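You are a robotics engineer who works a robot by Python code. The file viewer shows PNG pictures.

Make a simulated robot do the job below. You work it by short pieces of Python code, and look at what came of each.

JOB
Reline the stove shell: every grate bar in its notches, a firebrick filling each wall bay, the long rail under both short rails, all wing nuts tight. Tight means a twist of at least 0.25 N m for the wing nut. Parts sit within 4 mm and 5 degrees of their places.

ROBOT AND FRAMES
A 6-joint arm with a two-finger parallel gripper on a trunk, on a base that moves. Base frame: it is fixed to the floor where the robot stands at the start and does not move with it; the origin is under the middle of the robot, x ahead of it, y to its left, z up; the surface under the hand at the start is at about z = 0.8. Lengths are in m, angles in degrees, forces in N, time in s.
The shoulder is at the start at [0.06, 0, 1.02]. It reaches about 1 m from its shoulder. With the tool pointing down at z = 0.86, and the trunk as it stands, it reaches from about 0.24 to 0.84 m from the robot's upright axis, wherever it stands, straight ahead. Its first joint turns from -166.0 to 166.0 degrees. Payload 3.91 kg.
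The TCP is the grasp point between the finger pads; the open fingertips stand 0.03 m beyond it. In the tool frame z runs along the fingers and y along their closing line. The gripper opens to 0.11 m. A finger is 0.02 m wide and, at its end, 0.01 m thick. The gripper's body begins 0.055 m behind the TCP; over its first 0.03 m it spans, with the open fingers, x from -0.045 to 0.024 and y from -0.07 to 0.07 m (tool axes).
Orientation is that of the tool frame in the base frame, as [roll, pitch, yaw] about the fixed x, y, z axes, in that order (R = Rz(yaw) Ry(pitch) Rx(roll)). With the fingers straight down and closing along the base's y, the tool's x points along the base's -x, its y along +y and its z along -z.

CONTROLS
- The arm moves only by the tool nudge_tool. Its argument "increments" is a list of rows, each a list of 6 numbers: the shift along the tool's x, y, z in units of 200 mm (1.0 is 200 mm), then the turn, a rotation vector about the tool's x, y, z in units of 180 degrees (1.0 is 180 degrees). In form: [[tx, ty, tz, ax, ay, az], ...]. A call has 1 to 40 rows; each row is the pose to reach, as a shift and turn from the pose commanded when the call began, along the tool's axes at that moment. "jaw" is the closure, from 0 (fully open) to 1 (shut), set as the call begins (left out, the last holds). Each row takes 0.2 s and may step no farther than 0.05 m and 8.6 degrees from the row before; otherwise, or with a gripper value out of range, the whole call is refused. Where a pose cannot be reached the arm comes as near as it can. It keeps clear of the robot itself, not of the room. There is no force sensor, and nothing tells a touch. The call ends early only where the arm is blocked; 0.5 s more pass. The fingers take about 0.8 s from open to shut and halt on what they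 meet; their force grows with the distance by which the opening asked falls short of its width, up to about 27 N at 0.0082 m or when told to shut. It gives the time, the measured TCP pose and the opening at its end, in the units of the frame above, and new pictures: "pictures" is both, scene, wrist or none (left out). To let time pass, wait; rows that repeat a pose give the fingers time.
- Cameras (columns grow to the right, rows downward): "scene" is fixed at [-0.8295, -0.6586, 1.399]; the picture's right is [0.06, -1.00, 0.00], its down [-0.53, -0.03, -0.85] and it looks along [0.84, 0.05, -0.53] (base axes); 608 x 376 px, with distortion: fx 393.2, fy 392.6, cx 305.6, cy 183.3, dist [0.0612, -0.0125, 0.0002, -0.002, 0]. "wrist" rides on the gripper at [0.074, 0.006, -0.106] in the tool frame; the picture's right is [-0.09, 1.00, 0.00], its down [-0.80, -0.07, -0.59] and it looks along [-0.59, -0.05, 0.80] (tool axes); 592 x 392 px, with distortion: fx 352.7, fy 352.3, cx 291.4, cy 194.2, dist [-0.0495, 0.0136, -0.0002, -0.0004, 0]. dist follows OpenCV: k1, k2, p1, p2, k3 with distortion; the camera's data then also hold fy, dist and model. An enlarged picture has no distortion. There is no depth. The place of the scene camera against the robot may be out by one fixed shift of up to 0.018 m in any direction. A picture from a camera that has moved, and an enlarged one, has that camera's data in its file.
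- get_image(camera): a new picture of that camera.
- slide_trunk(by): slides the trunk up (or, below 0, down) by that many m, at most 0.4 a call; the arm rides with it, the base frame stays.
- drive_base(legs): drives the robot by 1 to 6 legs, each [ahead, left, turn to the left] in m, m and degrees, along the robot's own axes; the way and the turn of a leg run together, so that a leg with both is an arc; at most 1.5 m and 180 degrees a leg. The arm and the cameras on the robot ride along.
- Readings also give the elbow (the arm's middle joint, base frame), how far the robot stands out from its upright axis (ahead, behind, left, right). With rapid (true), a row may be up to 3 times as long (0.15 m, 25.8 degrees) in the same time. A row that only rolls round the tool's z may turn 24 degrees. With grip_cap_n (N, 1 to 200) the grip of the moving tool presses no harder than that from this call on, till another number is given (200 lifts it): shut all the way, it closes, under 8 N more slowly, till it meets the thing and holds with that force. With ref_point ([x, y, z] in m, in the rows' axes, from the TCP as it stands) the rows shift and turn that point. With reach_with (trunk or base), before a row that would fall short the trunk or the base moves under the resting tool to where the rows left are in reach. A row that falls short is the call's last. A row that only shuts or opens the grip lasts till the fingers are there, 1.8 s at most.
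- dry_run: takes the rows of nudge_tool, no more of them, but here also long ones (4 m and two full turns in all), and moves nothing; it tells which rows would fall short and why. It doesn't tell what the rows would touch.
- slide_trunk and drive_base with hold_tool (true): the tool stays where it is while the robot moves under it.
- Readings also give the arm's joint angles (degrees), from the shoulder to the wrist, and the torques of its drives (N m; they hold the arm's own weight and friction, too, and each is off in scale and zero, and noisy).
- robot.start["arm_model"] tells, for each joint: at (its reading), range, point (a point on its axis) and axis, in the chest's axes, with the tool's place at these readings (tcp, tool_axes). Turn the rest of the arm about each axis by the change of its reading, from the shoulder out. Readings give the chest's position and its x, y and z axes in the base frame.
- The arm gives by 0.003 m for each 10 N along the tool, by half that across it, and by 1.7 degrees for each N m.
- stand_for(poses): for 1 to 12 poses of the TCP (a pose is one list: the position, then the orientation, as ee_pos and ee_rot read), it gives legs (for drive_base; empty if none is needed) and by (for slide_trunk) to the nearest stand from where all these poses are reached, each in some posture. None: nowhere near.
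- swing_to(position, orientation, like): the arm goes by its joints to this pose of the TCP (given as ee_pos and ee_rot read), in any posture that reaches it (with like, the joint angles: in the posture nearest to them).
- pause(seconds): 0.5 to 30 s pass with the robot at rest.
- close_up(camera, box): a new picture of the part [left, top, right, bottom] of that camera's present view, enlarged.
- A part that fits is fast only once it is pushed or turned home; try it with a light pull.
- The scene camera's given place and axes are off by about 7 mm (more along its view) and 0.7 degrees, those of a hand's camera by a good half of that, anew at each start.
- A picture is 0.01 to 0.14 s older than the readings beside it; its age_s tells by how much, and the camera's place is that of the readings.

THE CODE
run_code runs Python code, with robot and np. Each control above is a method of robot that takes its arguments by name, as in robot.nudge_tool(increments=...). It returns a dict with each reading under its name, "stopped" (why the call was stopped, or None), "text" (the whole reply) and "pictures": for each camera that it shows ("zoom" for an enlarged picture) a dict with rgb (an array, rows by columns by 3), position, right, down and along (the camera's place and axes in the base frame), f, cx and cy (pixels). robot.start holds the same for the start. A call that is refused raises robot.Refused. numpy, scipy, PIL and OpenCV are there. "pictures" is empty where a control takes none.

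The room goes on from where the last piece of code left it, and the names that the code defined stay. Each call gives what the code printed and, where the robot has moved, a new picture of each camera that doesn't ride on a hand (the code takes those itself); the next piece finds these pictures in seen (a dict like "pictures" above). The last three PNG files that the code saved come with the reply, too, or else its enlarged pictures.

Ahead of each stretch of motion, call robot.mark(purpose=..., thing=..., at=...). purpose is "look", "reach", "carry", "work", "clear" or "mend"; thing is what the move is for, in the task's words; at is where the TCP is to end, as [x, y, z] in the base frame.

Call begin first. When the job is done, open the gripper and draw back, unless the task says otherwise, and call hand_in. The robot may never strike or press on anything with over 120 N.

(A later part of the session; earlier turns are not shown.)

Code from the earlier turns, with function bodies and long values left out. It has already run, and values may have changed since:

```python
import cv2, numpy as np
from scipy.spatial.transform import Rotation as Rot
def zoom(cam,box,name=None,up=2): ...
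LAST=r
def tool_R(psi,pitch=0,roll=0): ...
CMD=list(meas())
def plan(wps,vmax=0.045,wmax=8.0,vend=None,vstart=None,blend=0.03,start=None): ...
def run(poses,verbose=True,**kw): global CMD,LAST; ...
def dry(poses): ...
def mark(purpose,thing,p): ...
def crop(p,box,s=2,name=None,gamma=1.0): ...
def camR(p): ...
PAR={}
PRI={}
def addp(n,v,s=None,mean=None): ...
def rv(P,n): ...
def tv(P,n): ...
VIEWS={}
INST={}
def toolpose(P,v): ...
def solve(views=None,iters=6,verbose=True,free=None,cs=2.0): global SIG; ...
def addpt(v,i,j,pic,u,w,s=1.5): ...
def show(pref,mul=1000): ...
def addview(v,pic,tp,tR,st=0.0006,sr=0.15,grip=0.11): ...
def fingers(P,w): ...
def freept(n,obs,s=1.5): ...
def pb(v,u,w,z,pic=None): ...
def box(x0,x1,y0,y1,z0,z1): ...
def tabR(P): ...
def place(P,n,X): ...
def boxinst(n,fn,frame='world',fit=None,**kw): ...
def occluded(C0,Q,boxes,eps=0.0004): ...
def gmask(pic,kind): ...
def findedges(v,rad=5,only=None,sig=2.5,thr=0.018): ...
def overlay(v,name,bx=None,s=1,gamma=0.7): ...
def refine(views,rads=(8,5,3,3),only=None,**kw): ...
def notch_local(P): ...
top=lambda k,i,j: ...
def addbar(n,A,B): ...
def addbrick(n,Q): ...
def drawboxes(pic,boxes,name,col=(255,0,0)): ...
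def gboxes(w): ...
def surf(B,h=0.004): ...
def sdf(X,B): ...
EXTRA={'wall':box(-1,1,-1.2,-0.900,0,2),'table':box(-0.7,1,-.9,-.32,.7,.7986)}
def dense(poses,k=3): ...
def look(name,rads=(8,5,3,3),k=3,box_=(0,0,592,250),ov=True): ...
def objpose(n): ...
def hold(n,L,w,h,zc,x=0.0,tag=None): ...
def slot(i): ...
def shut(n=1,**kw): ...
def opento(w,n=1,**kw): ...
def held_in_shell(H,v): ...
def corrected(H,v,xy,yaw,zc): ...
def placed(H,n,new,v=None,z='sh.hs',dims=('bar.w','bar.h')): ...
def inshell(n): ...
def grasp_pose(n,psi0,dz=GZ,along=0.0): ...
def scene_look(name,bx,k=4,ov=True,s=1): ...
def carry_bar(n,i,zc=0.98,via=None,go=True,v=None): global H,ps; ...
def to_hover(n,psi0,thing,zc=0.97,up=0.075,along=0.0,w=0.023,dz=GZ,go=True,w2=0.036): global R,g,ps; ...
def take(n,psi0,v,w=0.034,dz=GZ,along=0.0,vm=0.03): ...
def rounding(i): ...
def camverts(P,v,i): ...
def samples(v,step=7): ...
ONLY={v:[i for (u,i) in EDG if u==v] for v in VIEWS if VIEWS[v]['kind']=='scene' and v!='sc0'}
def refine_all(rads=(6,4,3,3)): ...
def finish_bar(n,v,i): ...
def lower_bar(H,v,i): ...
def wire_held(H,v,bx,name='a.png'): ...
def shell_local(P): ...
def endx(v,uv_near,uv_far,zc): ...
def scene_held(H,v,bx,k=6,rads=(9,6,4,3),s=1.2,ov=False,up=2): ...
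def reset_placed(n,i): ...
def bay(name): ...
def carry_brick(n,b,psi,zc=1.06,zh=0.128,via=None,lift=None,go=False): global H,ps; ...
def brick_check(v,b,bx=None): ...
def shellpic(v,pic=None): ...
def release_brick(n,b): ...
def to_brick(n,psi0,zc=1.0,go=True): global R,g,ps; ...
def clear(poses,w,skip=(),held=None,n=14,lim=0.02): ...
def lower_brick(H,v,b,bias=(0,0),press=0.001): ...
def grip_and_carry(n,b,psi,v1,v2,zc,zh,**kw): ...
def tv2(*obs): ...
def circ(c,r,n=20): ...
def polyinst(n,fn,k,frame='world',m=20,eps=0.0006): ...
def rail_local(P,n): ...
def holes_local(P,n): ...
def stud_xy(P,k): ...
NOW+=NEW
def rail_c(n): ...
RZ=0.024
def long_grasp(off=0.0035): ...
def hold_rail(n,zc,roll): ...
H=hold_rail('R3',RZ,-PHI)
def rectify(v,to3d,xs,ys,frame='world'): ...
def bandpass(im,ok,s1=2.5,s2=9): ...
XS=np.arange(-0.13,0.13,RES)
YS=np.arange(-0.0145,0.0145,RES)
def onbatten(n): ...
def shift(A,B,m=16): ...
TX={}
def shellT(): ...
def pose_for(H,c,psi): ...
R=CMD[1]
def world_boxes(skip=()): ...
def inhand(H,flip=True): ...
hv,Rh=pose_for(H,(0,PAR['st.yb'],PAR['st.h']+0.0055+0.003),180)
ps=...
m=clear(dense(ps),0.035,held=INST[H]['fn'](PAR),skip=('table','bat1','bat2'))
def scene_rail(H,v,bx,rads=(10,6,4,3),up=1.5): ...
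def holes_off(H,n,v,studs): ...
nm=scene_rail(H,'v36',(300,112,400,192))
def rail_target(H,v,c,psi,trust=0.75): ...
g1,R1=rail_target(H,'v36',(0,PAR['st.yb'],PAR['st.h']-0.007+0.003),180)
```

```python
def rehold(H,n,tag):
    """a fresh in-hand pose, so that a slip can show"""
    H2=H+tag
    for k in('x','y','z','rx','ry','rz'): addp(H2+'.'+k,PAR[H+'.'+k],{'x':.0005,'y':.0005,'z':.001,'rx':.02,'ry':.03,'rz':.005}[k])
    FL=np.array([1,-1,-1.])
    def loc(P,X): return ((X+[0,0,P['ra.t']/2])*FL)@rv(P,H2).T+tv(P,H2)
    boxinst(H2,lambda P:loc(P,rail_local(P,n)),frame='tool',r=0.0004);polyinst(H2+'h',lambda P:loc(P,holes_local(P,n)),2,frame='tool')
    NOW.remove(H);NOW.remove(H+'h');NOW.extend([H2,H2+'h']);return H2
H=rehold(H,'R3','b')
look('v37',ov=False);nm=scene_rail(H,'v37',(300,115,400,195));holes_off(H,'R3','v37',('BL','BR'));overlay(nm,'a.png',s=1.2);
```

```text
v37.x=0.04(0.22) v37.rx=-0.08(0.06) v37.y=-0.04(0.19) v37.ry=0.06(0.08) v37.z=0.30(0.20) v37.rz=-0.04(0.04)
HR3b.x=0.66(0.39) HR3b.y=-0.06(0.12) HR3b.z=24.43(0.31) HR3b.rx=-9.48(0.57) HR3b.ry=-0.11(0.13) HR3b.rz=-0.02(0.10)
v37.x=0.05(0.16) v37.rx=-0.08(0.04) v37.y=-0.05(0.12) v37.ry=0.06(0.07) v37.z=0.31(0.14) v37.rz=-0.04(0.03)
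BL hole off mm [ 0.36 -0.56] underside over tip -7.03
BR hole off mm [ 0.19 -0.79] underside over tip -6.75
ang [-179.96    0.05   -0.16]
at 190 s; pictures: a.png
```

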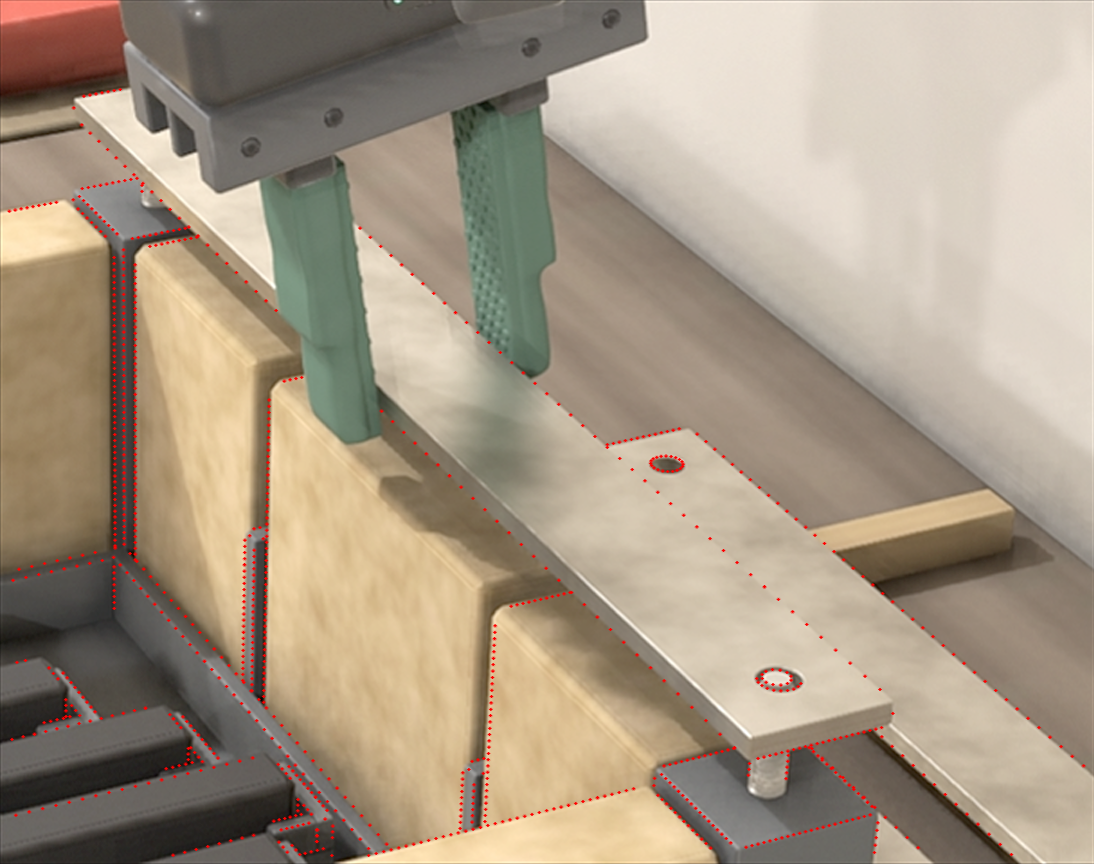

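```python
g2,R2_=rail_target(H,'v37',(0,PAR['st.yb'],PAR['sh.hpb']+0.0012+0.003),180,trust=1.0)
R2_=CMD[1];print((g2-CMD[0])*1000)
run(plan([(g2+[0,0,0.016],R2_,0.004),(g2,R2_,0.005)],blend=0.001))
mark('clear','long rail',CMD[0]+[0,0.01,0.06])
opento(0.048)
def placed_rail(H,n,c,yaw,z):
    T_='T'+n[1];s=place(PAR,'sh',np.array([[c[0],c[1],0]]))[0]
    addp(T_+'.x',s[0],.0006);addp(T_+'.y',s[1],.0006);addp(T_+'.yaw',np.radians(yaw)+PAR['sh.yaw'],.004);addp(T_+'.z',z+PAR['ra.t'],.0005)
    boxinst(T_,lambda P:place(P,T_,rail_local(P,n)+[0,0,P[T_+'.z']]),r=0.0004);polyinst(T_+'h',lambda P:place(P,T_,holes_local(P,n)+[0,0,P[T_+'.z']]),2)
    NOW.remove(H);NOW.remove(H+'h');NOW.extend([T_,T_+'h'])
placed_rail(H,'R3',(0,PAR['st.yb']),0,PAR['sh.hpb'])
ZA=zoom('scene',[300,118,400,198],'a.png')
def short_grasp(n):
    c,y=rail_c(n);R=tabR(PAR)@tool_R(180+y);return c-R[:,2]*RZ,R
g,R=short_grasp('R2')
ps=plan([(CMD[0]-CMD[1][:,2]*0.045,CMD[1]),((g[0],g[1],0.985),R),(g+[0,0,0.02],R,0.03),(g,R,0.008)],blend=0.022)
clear(dense(ps),0.048);dry(ps)
```

```text
[ -0.3056   0.6849 -20.3645]
t 191.6 pos [-0.2402 -0.6462  0.9459] ang [-179.3    0.2    9.4] err mm [-0.1 -2.   0.8] erot [-0.02  0.07  0.25] grip 0.0352 
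  q [-8.9, 34.4, 0.0, 92.8, -2.4, 43.6, -79.6] tau [0.06, -21.9, 0.27, -8.06, -0.96, -0.34, -0.01] trunk [-0.435, 0.105]
t 192.4 pos [-0.2404 -0.6461  0.9462] ang [-179.3    0.2    9.4] err mm [-0.3 -1.8  1.1] erot [-0.02  0.07  0.25] grip 0.0479 
  q [-8.9, 34.4, 0.0, 92.8, -2.4, 43.6, -79.7] tau [-0.05, -18.68, -0.12, -5.57, -0.76, -0.22, 0.1] trunk [-0.435, 0.105]
clear(39): fing/T3 6.1@0, fing/R2 6.4@35, fing/Q7 8.4@0, fing/R1 8.4@38, fing/table 11.2@38
every row is in reach
at 192 s; pictures: scene, a.png
```

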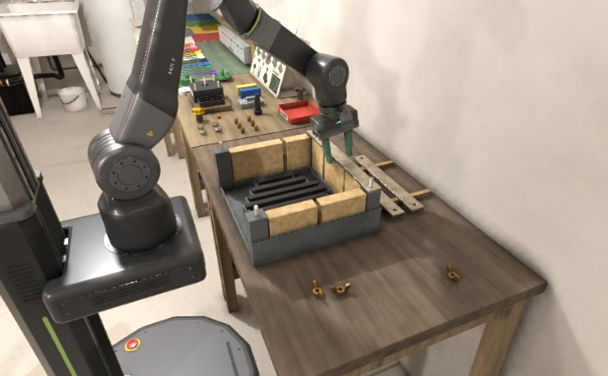

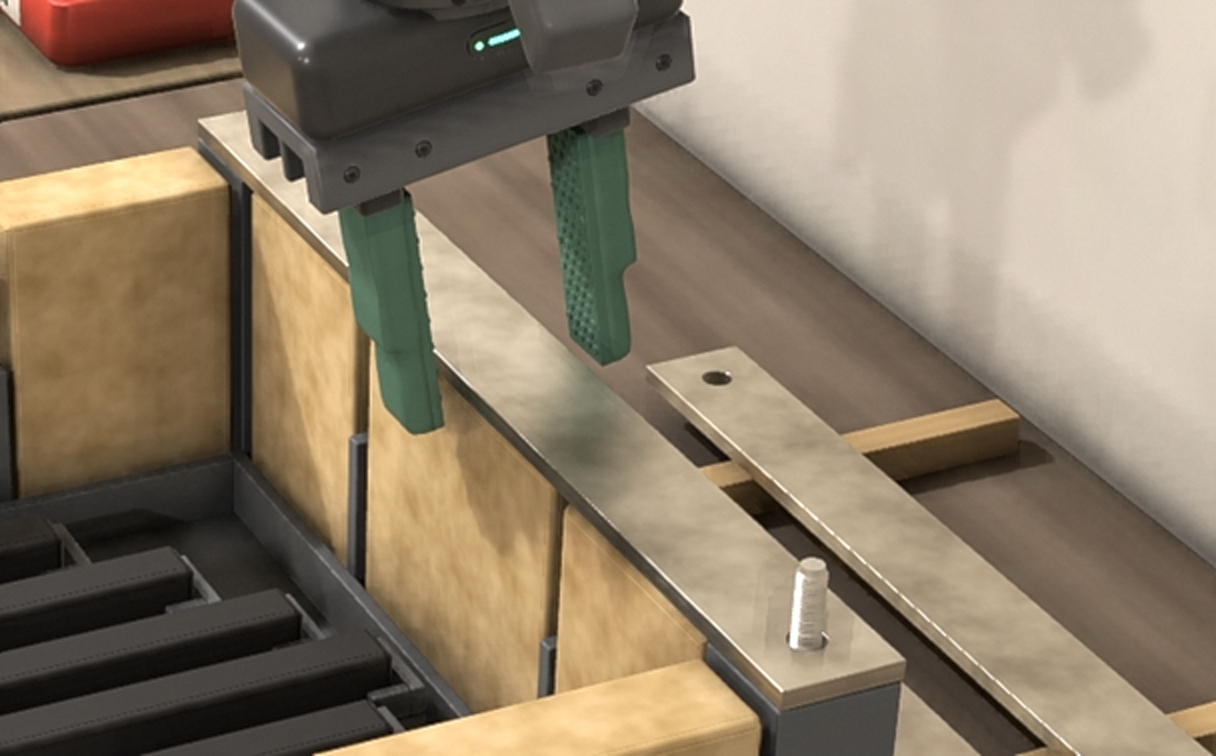

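```python
g=g+[0,0.0005,0]
ps=plan([(CMD[0]-CMD[1][:,2]*0.045,CMD[1]),((g[0],g[1],0.985),R),(g+[0,0,0.02],R,0.03),(g,R,0.008)],blend=0.022)
mark('reach','short rail',g)
run(ps)
look('v38');show('R2')
ZA=zoom('scene',[295,115,425,215],'a.png')
```

```text
t 195.4 pos [-0.2469 -0.7959  0.8411] ang [-179.4    0.1    0.1] err mm [1.1 1.7 1.2] erot [0.03 0.06 0.27] grip 0.0479 
  q [-5.6, 62.0, 0.0, 57.5, 0.0, 60.3, -84.6] tau [0.17, -29.17, 0.05, -6.72, -0.83, -0.08, 0.05] trunk [-0.435, 0.105]
v38.x=-0.00(0.60) v38.rx=-0.01(0.14) v38.y=0.39(0.21) v38.ry=-0.01(0.14) v38.z=-0.35(0.34) v38.rz=0.07(0.11)
R2.x=-248.01(0.21) R2.y=-798.20(0.19) R2.yaw=0.33(0.04)
at 195 s; pictures: scene, w_v38.png, a.png
```

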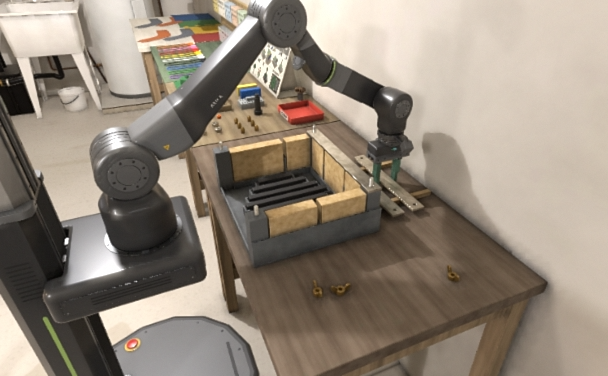

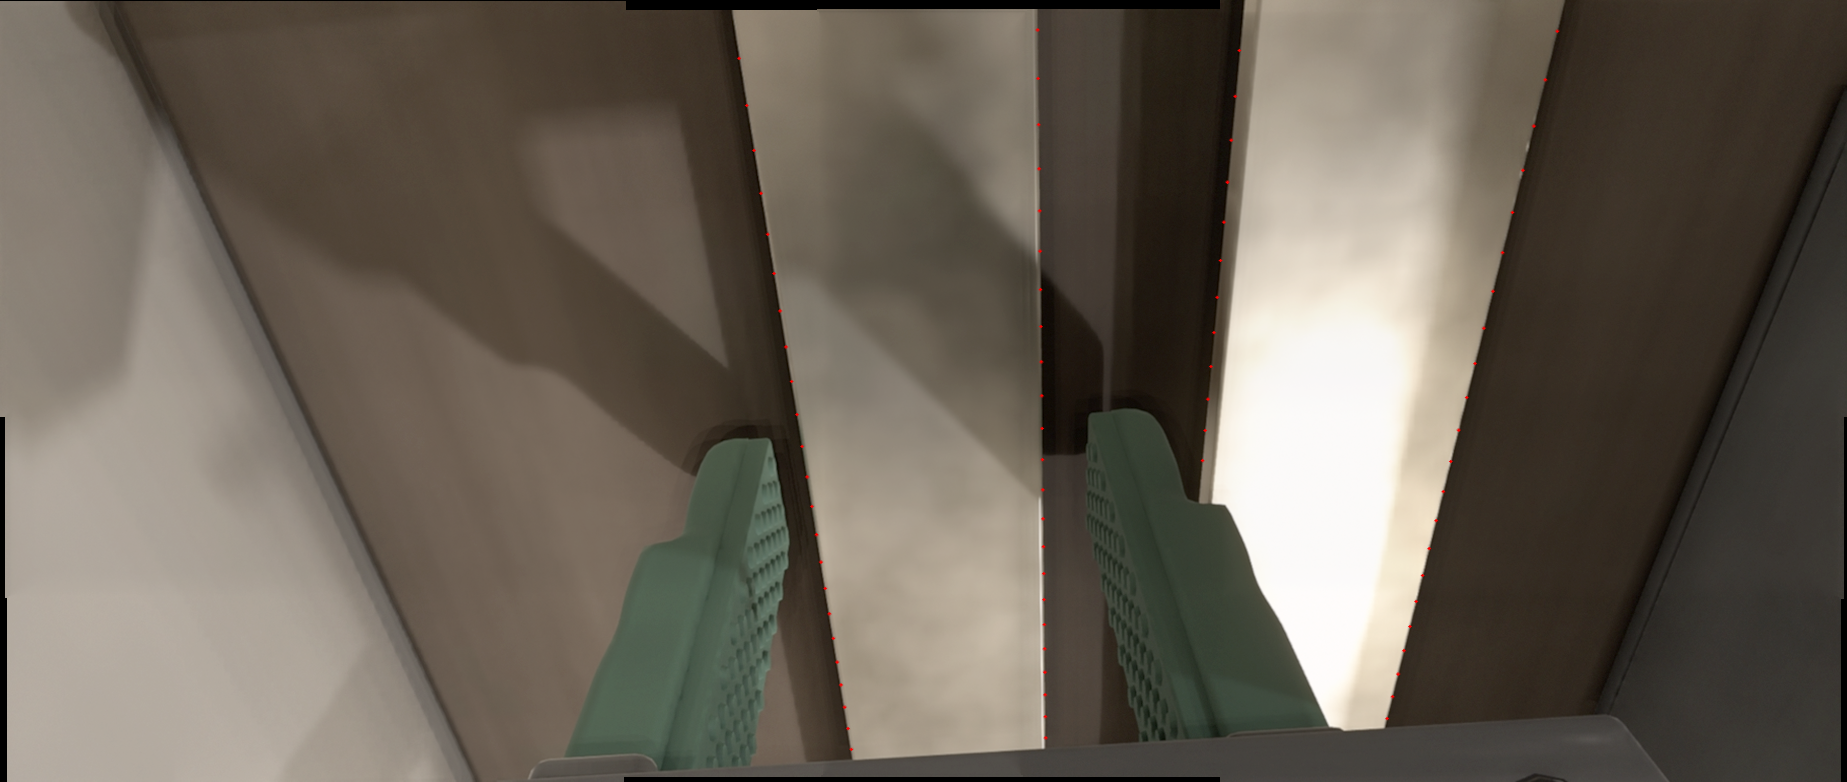

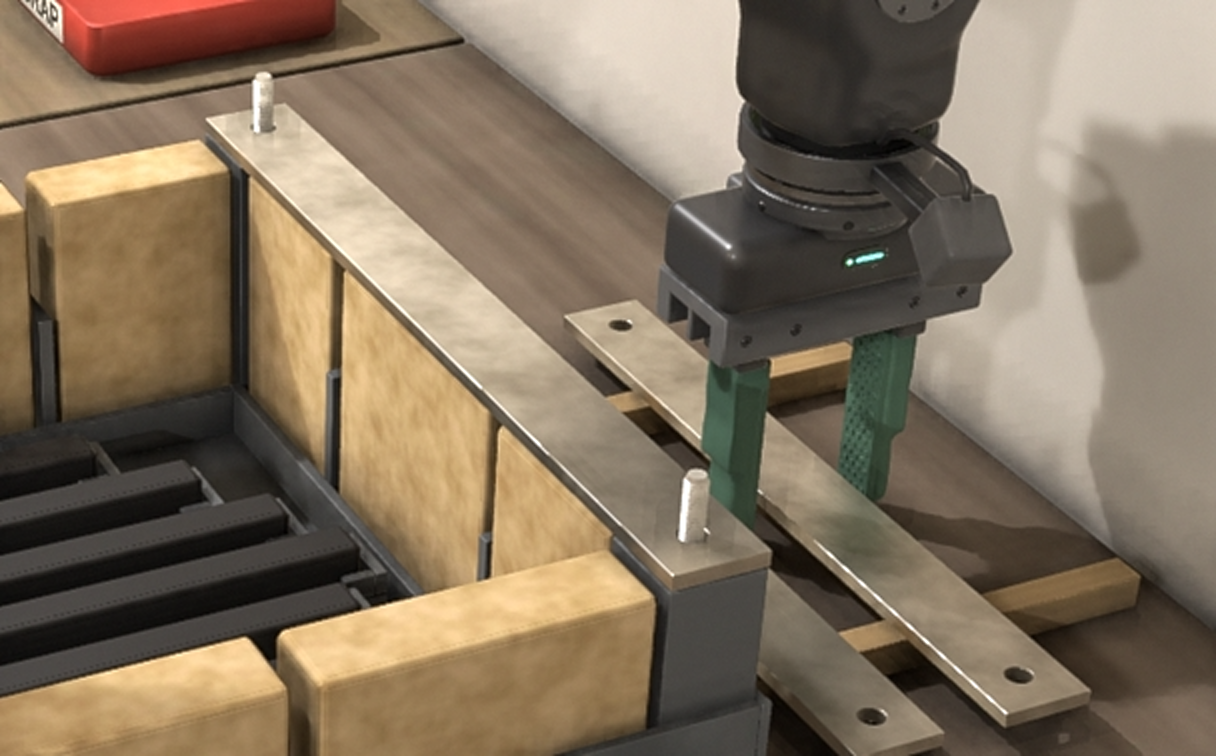

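```python
def carry_short(n,side,v):
    global H,ps,nm
    shut();assert 0.033<LAST['grip_width']<0.037
    H=hold_rail(n,RZ,0);PRI[H+'.rx']=(0,.005)
    c=(side*PAR['st.x'],(PAR['st.yb']+PAR['st.yf'])/2,PAR['st.h']+0.0055+0.003)
    hv,Rh=pose_for(H,c,90)
    ps=plan([((CMD[0][0],CMD[0][1],1.005),CMD[1],0.04),((hv[0],hv[1],1.005),Rh),(hv,Rh,0.01)],blend=0.022,vmax=0.04,wmax=7)
    m=clear(dense(ps),0.035,held=INST[H]['fn'](PAR),skip=('table','bat1','bat2'));dry(ps)
    mark('carry','short rail',hv-[0,0,0.027])
    assert m>0.003
    run(ps);look(v);show(H+'.')
    A=rectify(v,inhand(H),XS,YS,'tool');print(shift(TX['R2','v22'],A),shift(TX['R2','v15'],A),shift(TX['R3','v22'],A))
carry_short('R2',1,'v39')
ZA=zoom('scene',[205,105,335,186],'a.png')
```

```text
t 196.6 pos [-0.247  -0.796   0.8415] ang [-179.4    0.1    0.1] err mm [1.  1.6 1.6] erot [0.03 0.06 0.27] grip 0.0345 
  q [-5.6, 62.0, 0.0, 57.5, 0.0, 60.4, -84.6] tau [1.1, -29.75, -0.11, -6.5, -0.77, 0.32, -0.01] trunk [-0.435, 0.105]
clear(63): held/SFL 3.5@62, held/SBL 3.5@62, fing/R1 14.4@0
every row is in reach
t 201.2 pos [-0.0811 -0.5096  0.9775] ang [90.7 -0.1  0. ] err mm [-0.3  0.1 -0.1] erot [ 0.04 -0.04  0.3 ] grip 0.0345 
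  q [-34.0, 24.1, 0.0, 101.3, -0.1, 54.4, 33.9] tau [-0.52, -16.75, 0.56, -7.35, -1.08, 0.13, 0.07] trunk [-0.435, 0.105]
v39.x=0.43(0.22) v39.rx=-0.17(0.08) v39.y=-0.23(0.34) v39.ry=-0.13(0.08) v39.z=-0.49(0.38) v39.rz=0.13(0.05)
HR2.x=0.00(1.00) HR2.y=-0.06(0.14) HR2.z=24.05(0.72) HR2.rx=-0.00(0.29) HR2.ry=-0.02(0.53) HR2.rz=0.08(0.15)
(np.float64(-0.36), np.float64(0.0), np.float32(0.78)) (np.float64(-0.39), np.float64(0.0), np.float32(0.78)) (np.float64(-0.45), np.float64(0.0), np.float32(0.77))
at 201 s; pictures: scene, w_v39.png, a.png
```

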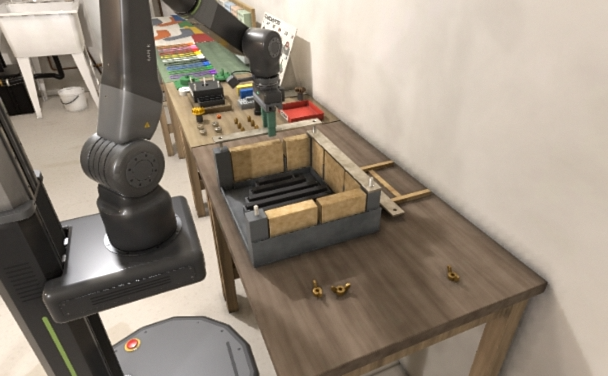

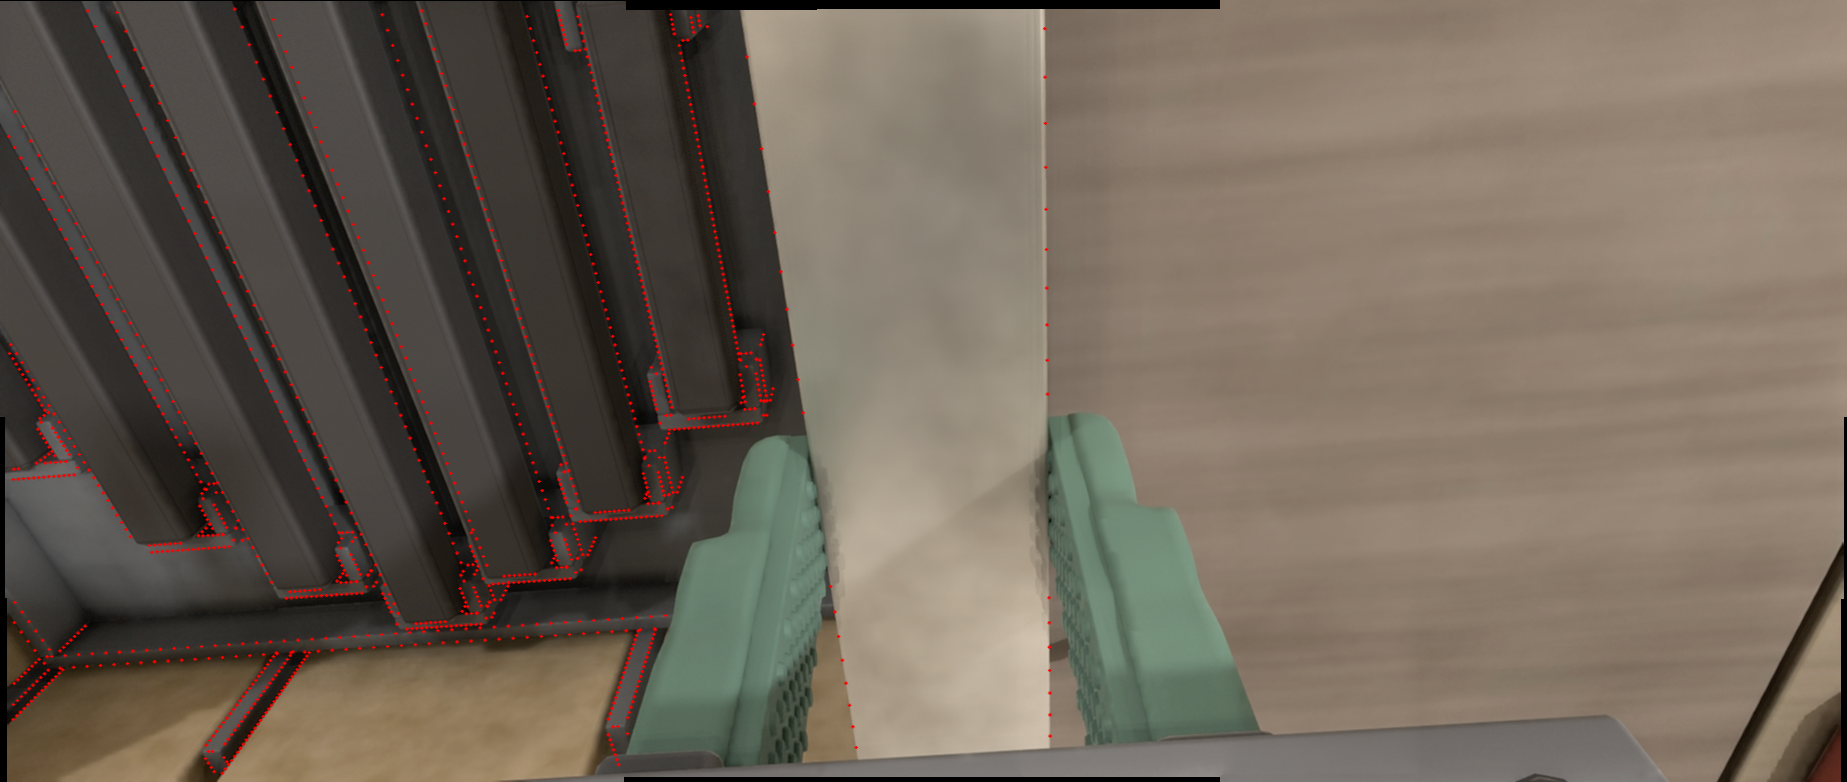

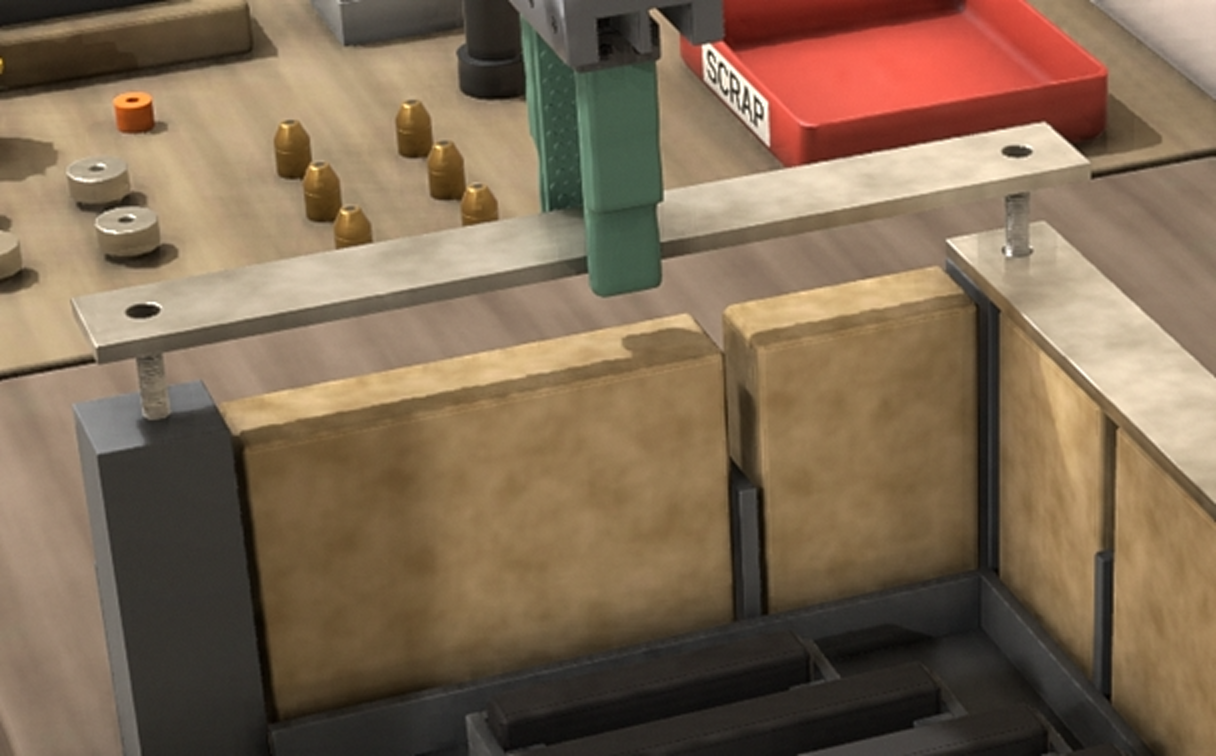

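```python
PRI[H+'.x']=(0.0004,.0003);PAR[H+'.x']=.0004
nm=scene_rail(H,'v39',(208,110,330,172));holes_off(H,'R2','v39',('FL','BL'));overlay(nm,'a.png',s=1.1)
overlay('v39','b.png',(0,250,850,782),1.6,gamma=0.5);
```

```text
HR2.x=0.34(0.24) HR2.y=-0.04(0.12) HR2.z=23.54(0.32) HR2.rx=0.08(0.24) HR2.ry=0.08(0.11) HR2.rz=0.07(0.14)
v39.x=0.40(0.16) v39.rx=-0.16(0.07) v39.y=-0.27(0.26) v39.ry=-0.17(0.07) v39.z=-0.33(0.32) v39.rz=0.12(0.03)
BL hole off mm [0.55 0.01] underside over tip 5.82
FL hole off mm [ 0.33 -0.02] underside over tip 5.43
ang [90.05 -0.08 -0.09]
at 201 s; pictures: a.png, b.png
```

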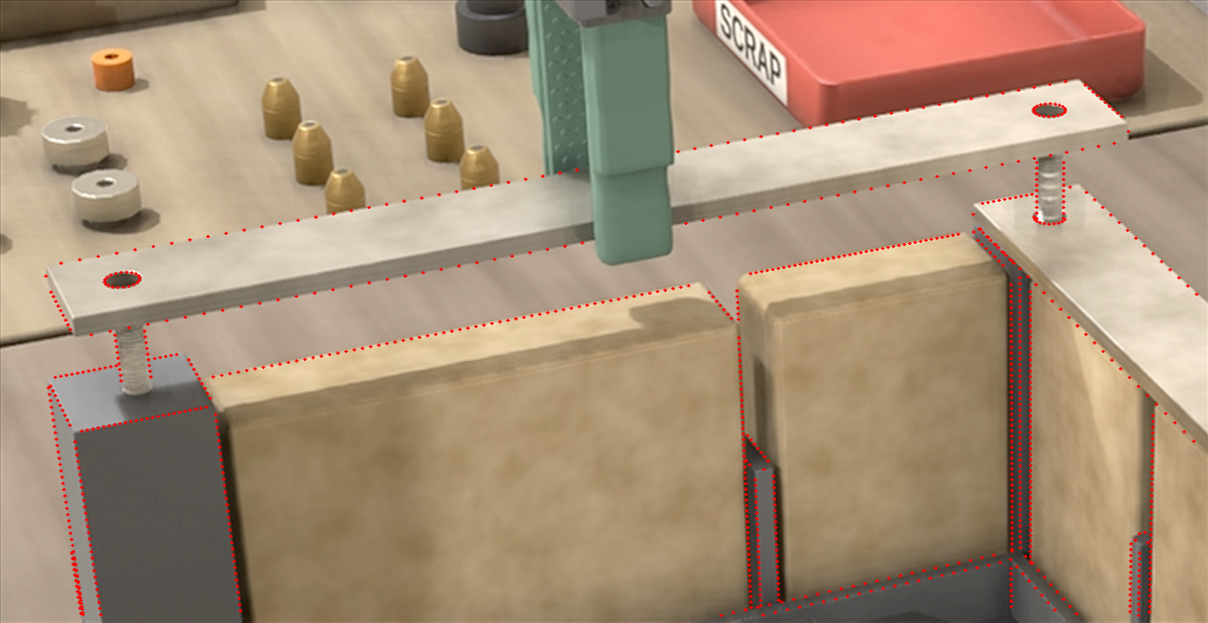

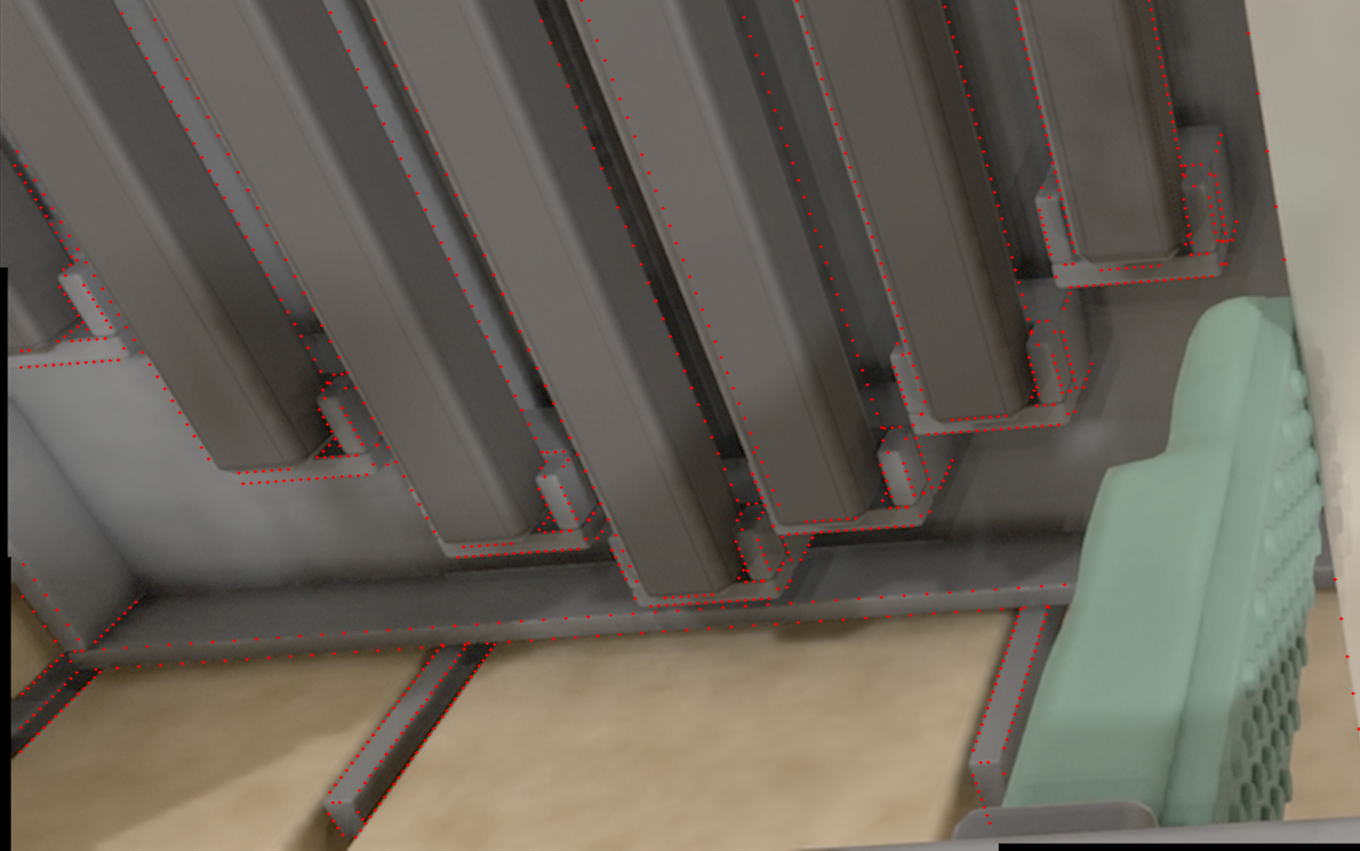

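```python
def enter_short(side,v):
    global g1,R1
    c=(side*PAR['st.x'],(PAR['st.yb']+PAR['st.yf'])/2,PAR['st.h']-0.007+0.003)
    g1,R1=rail_target(H,v,c,90,trust=0.7);print((g1-CMD[0])*1000)
    run(plan([(g1+[0,0,0.010],R1,0.002),(g1,R1,0.003)],blend=0.001))
enter_short(1,'v39')
ZA=zoom('scene',[208,115,330,190],'a.png')
```

```text
[ -0.297   -0.1385 -12.7037]
t 202.5 pos [-0.0817 -0.5095  0.965 ] ang [90.7 -0.2  0. ] err mm [-0.5  0.4  0.1] erot [-0.1  -0.08  0.31] grip 0.0345 
  q [-34.0, 25.4, 0.0, 102.4, -0.1, 52.1, 33.8] tau [-0.04, -16.82, 0.18, -7.28, -0.94, 0.08, 0.0] trunk [-0.435, 0.105]
at 203 s; pictures: scene, a.png
```

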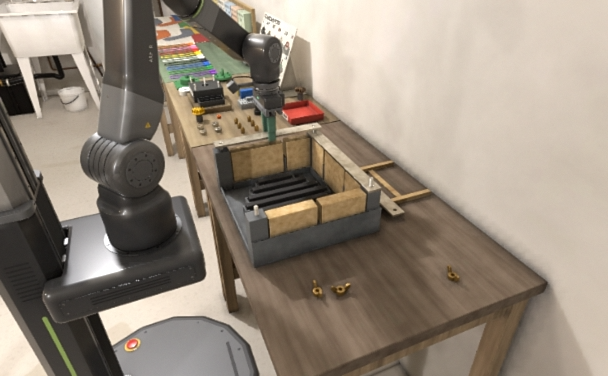

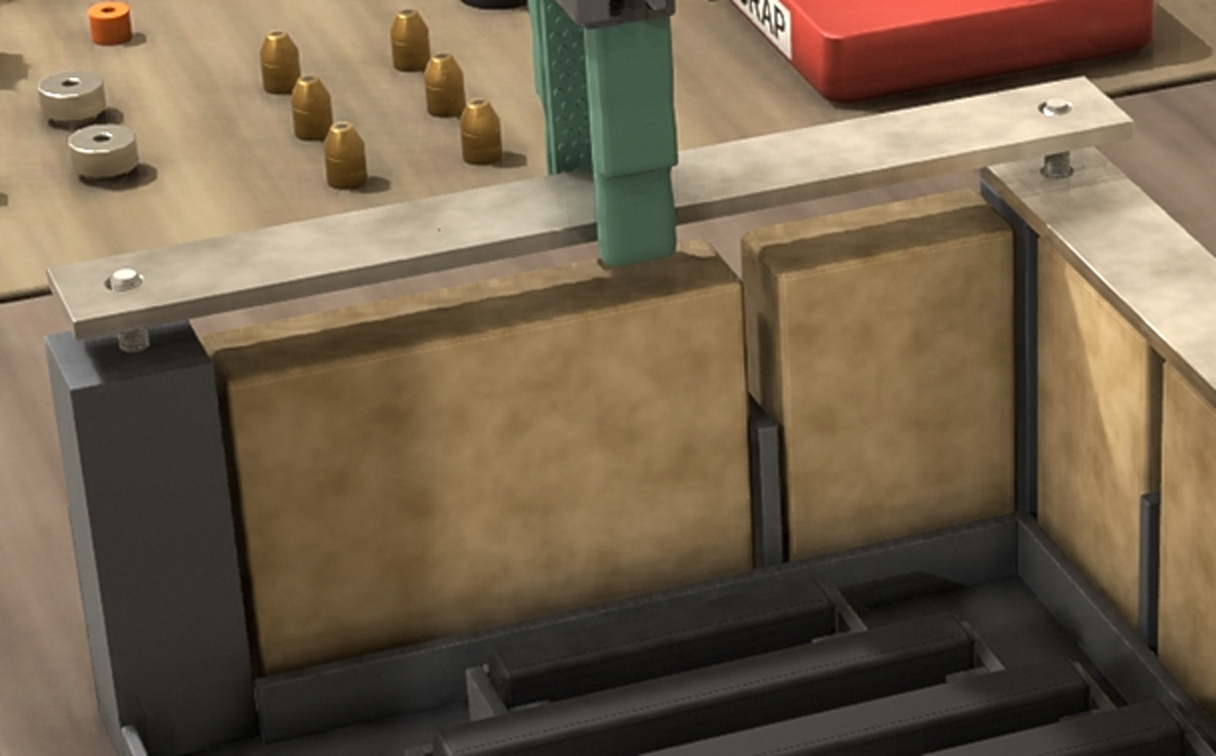

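```python
def seat_short(n,side):
    dz=PAR['st.h']-0.007-PAR['sh.hp']+0.0002
    run(plan([(CMD[0]-tabR(PAR)[:,2]*dz,CMD[1])],vmax=0.005))
    mark('clear','short rail',CMD[0]+[0,0,0.05])
    opento(0.048)
    placed_rail(H,n,(side*PAR['st.x'],(PAR['st.yb']+PAR['st.yf'])/2),90,PAR['sh.hp'])
seat_short('R2',1)
ZA=zoom('scene',[208,115,330,190],'a.png')
g,R=short_grasp('R1')
ps=plan([((CMD[0][0],CMD[0][1],0.995),CMD[1]),((g[0],g[1]-0.004,1.0),R),(g+[0,0,0.03],R,0.03),(g,R,0.01)],blend=0.022)
m=clear(dense(ps),0.048);dry(ps)
```

```text
t 203.6 pos [-0.0817 -0.5092  0.9507] ang [90.7  0.   0.2] err mm [-0.5  0.6  1.2] erot [0.1  0.12 0.31] grip 0.0345 
  q [-33.9, 27.0, 0.0, 103.1, -0.1, 49.8, 33.8] tau [-0.42, -15.97, -0.06, -6.14, -0.84, 0.12, 0.03] trunk [-0.435, 0.105]
t 204.4 pos [-0.0805 -0.5092  0.9506] ang [90.7  0.   0.2] err mm [0.7 0.7 1.1] erot [0.1  0.12 0.31] grip 0.0477 
  q [-33.9, 27.1, 0.0, 103.0, -0.1, 49.9, 33.8] tau [0.1, -14.81, 0.02, -5.71, -0.73, 0.09, 0.0] trunk [-0.435, 0.105]
clear(63): fing/T2 6.2@0, fing/R1 6.4@59, fing/table 11.1@62, fing/Q1 11.7@0, body/T3 15.8@62, body/Q7 16.9@62
every row is in reach
at 204 s; pictures: scene, a.png
```

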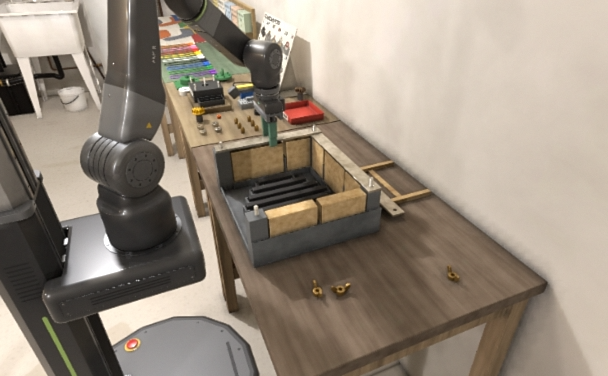

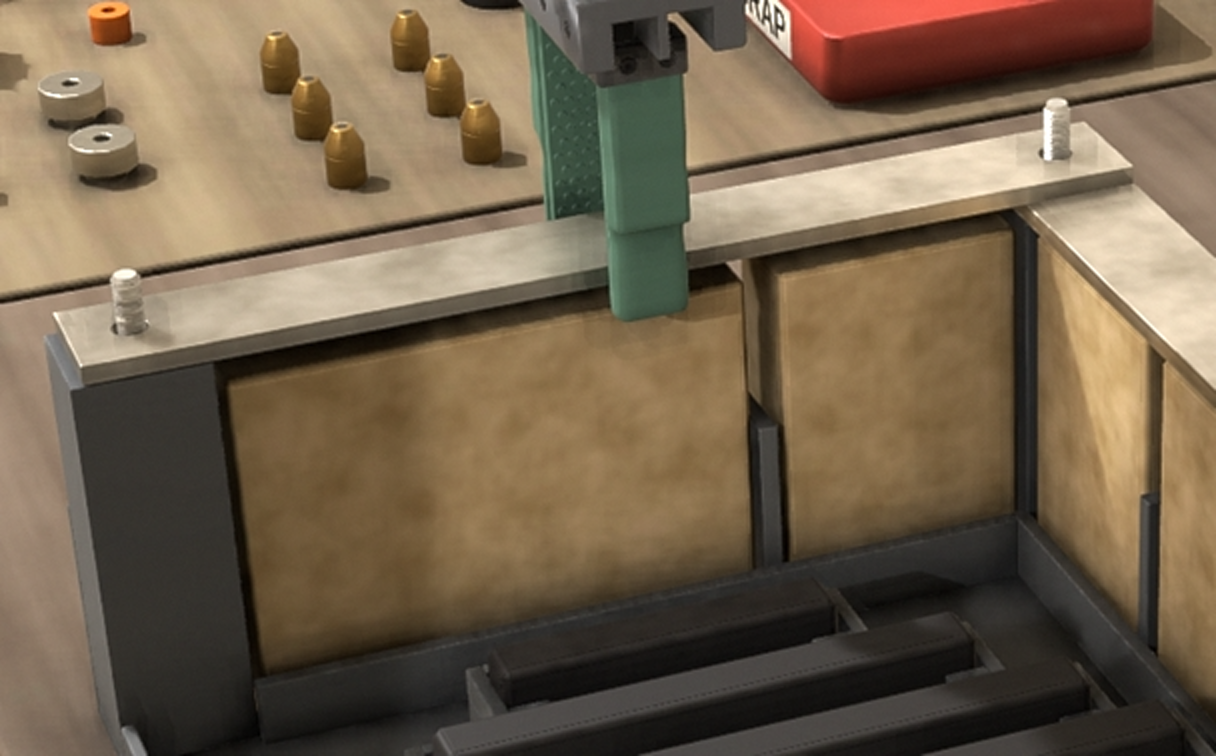

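```python
mark('reach','short rail',g)
run(ps)
look('v40');show('R1')
c,y=rail_c('R1');tp,tR=toolpose(PAR,'v40');print(tR.T@(c-tp)*1000)
```

```text
t 209.0 pos [-0.2472 -0.739   0.8386] ang [-179.7    0.2   -0.2] err mm [ 1.1 -0.9 -1.2] erot [ 0.33  0.16 -0.04] grip 0.0477 
  q [-6.1, 56.1, 0.0, 70.8, -0.1, 53.3, -83.7] tau [0.17, -26.37, 0.17, -5.79, -0.75, -0.12, 0.05] trunk [-0.435, 0.105]
v40.x=-0.26(0.30) v40.rx=-0.00(0.15) v40.y=0.21(0.19) v40.ry=-0.01(0.15) v40.z=-0.22(0.34) v40.rz=-0.05(0.11)
R1.x=-248.35(0.20) R1.y=-738.22(0.16) R1.yaw=0.35(0.04)
[-0.2594 -0.2009 23.7636]
at 209 s; pictures: scene, w_v40.png
```

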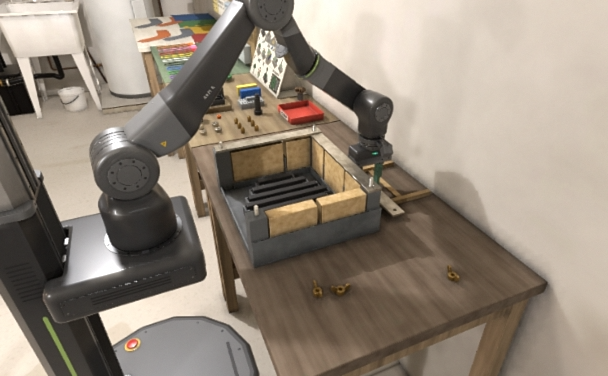

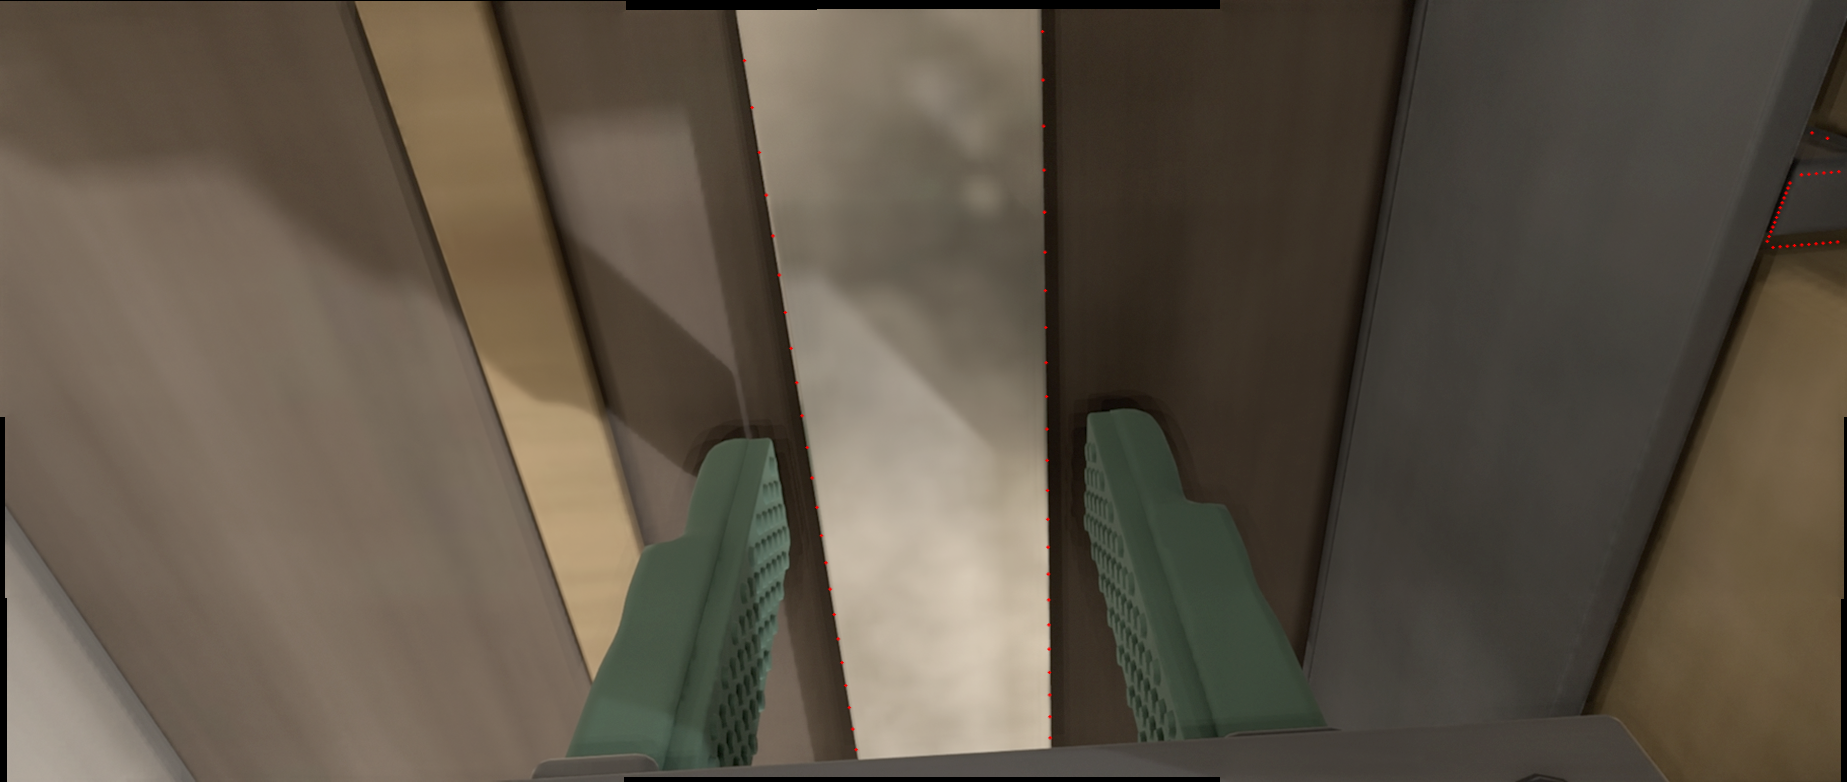

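```python
carry_short('R1',-1,'v41')
nm=scene_rail(H,'v41',(238,158,392,218));holes_off(H,'R1','v41',('FR','BR'));overlay(nm,'a.png',s=1.0);
```

```text
t 209.8 pos [-0.2485 -0.7377  0.8393] ang [-179.7    0.3    0. ] err mm [-0.2  0.4 -0.5] erot [ 0.13  0.26 -0.04] grip 0.0346 
  q [-6.2, 56.0, 0.0, 71.2, -0.4, 52.7, -83.4] tau [-0.6, -26.49, 0.19, -5.96, -0.58, 0.06, -0.03] trunk [-0.435, 0.105]
clear(63): held/SBR 3.5@62, held/SFR 3.5@62, body/T3 15.9@0, body/Q7 16.9@0
every row is in reach
t 214.4 pos [-0.4017 -0.5134  0.9779] ang [90.4 -0.1  0.1] err mm [ 0.8 -1.5  0.1] erot [ 0.04  0.06 -0.  ] grip 0.0347 
  q [13.5, 23.6, 0.0, 102.2, -0.1, 54.0, -13.5] tau [0.41, -17.26, 0.53, -7.08, -1.03, 0.04, -0.05] trunk [-0.435, 0.105]
v41.x=-0.14(0.23) v41.rx=-0.06(0.09) v41.y=0.25(0.36) v41.ry=-0.01(0.08) v41.z=-0.12(0.38) v41.rz=-0.01(0.05)
HR1.x=-0.00(1.00) HR1.y=-0.06(0.14) HR1.z=23.89(0.72) HR1.rx=0.00(0.29) HR1.ry=-0.04(0.53) HR1.rz=-0.09(0.15)
(np.float64(0.65), np.float64(0.0), np.float32(0.79)) (np.float64(0.6), np.float64(0.0), np.float32(0.74)) (np.float64(0.55), np.float64(0.0), np.float32(0.78))
HR1.x=-0.40(0.35) HR1.y=-0.04(0.11) HR1.z=23.74(0.35) HR1.rx=0.03(0.24) HR1.ry=-0.34(0.11) HR1.rz=-0.13(0.11)
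v41.x=-0.11(0.17) v41.rx=-0.06(0.08) v41.y=0.23(0.32) v41.ry=0.00(0.07) v41.z=-0.09(0.31) v41.rz=-0.00(0.04)
BR hole off mm [ 0.14 -0.13] underside over tip 6.67
FR hole off mm [-0.45 -0.2 ] underside over tip 4.77
ang [90.12 -0.4   0.03]
at 214 s; pictures: scene, w_v41.png, a.png
```

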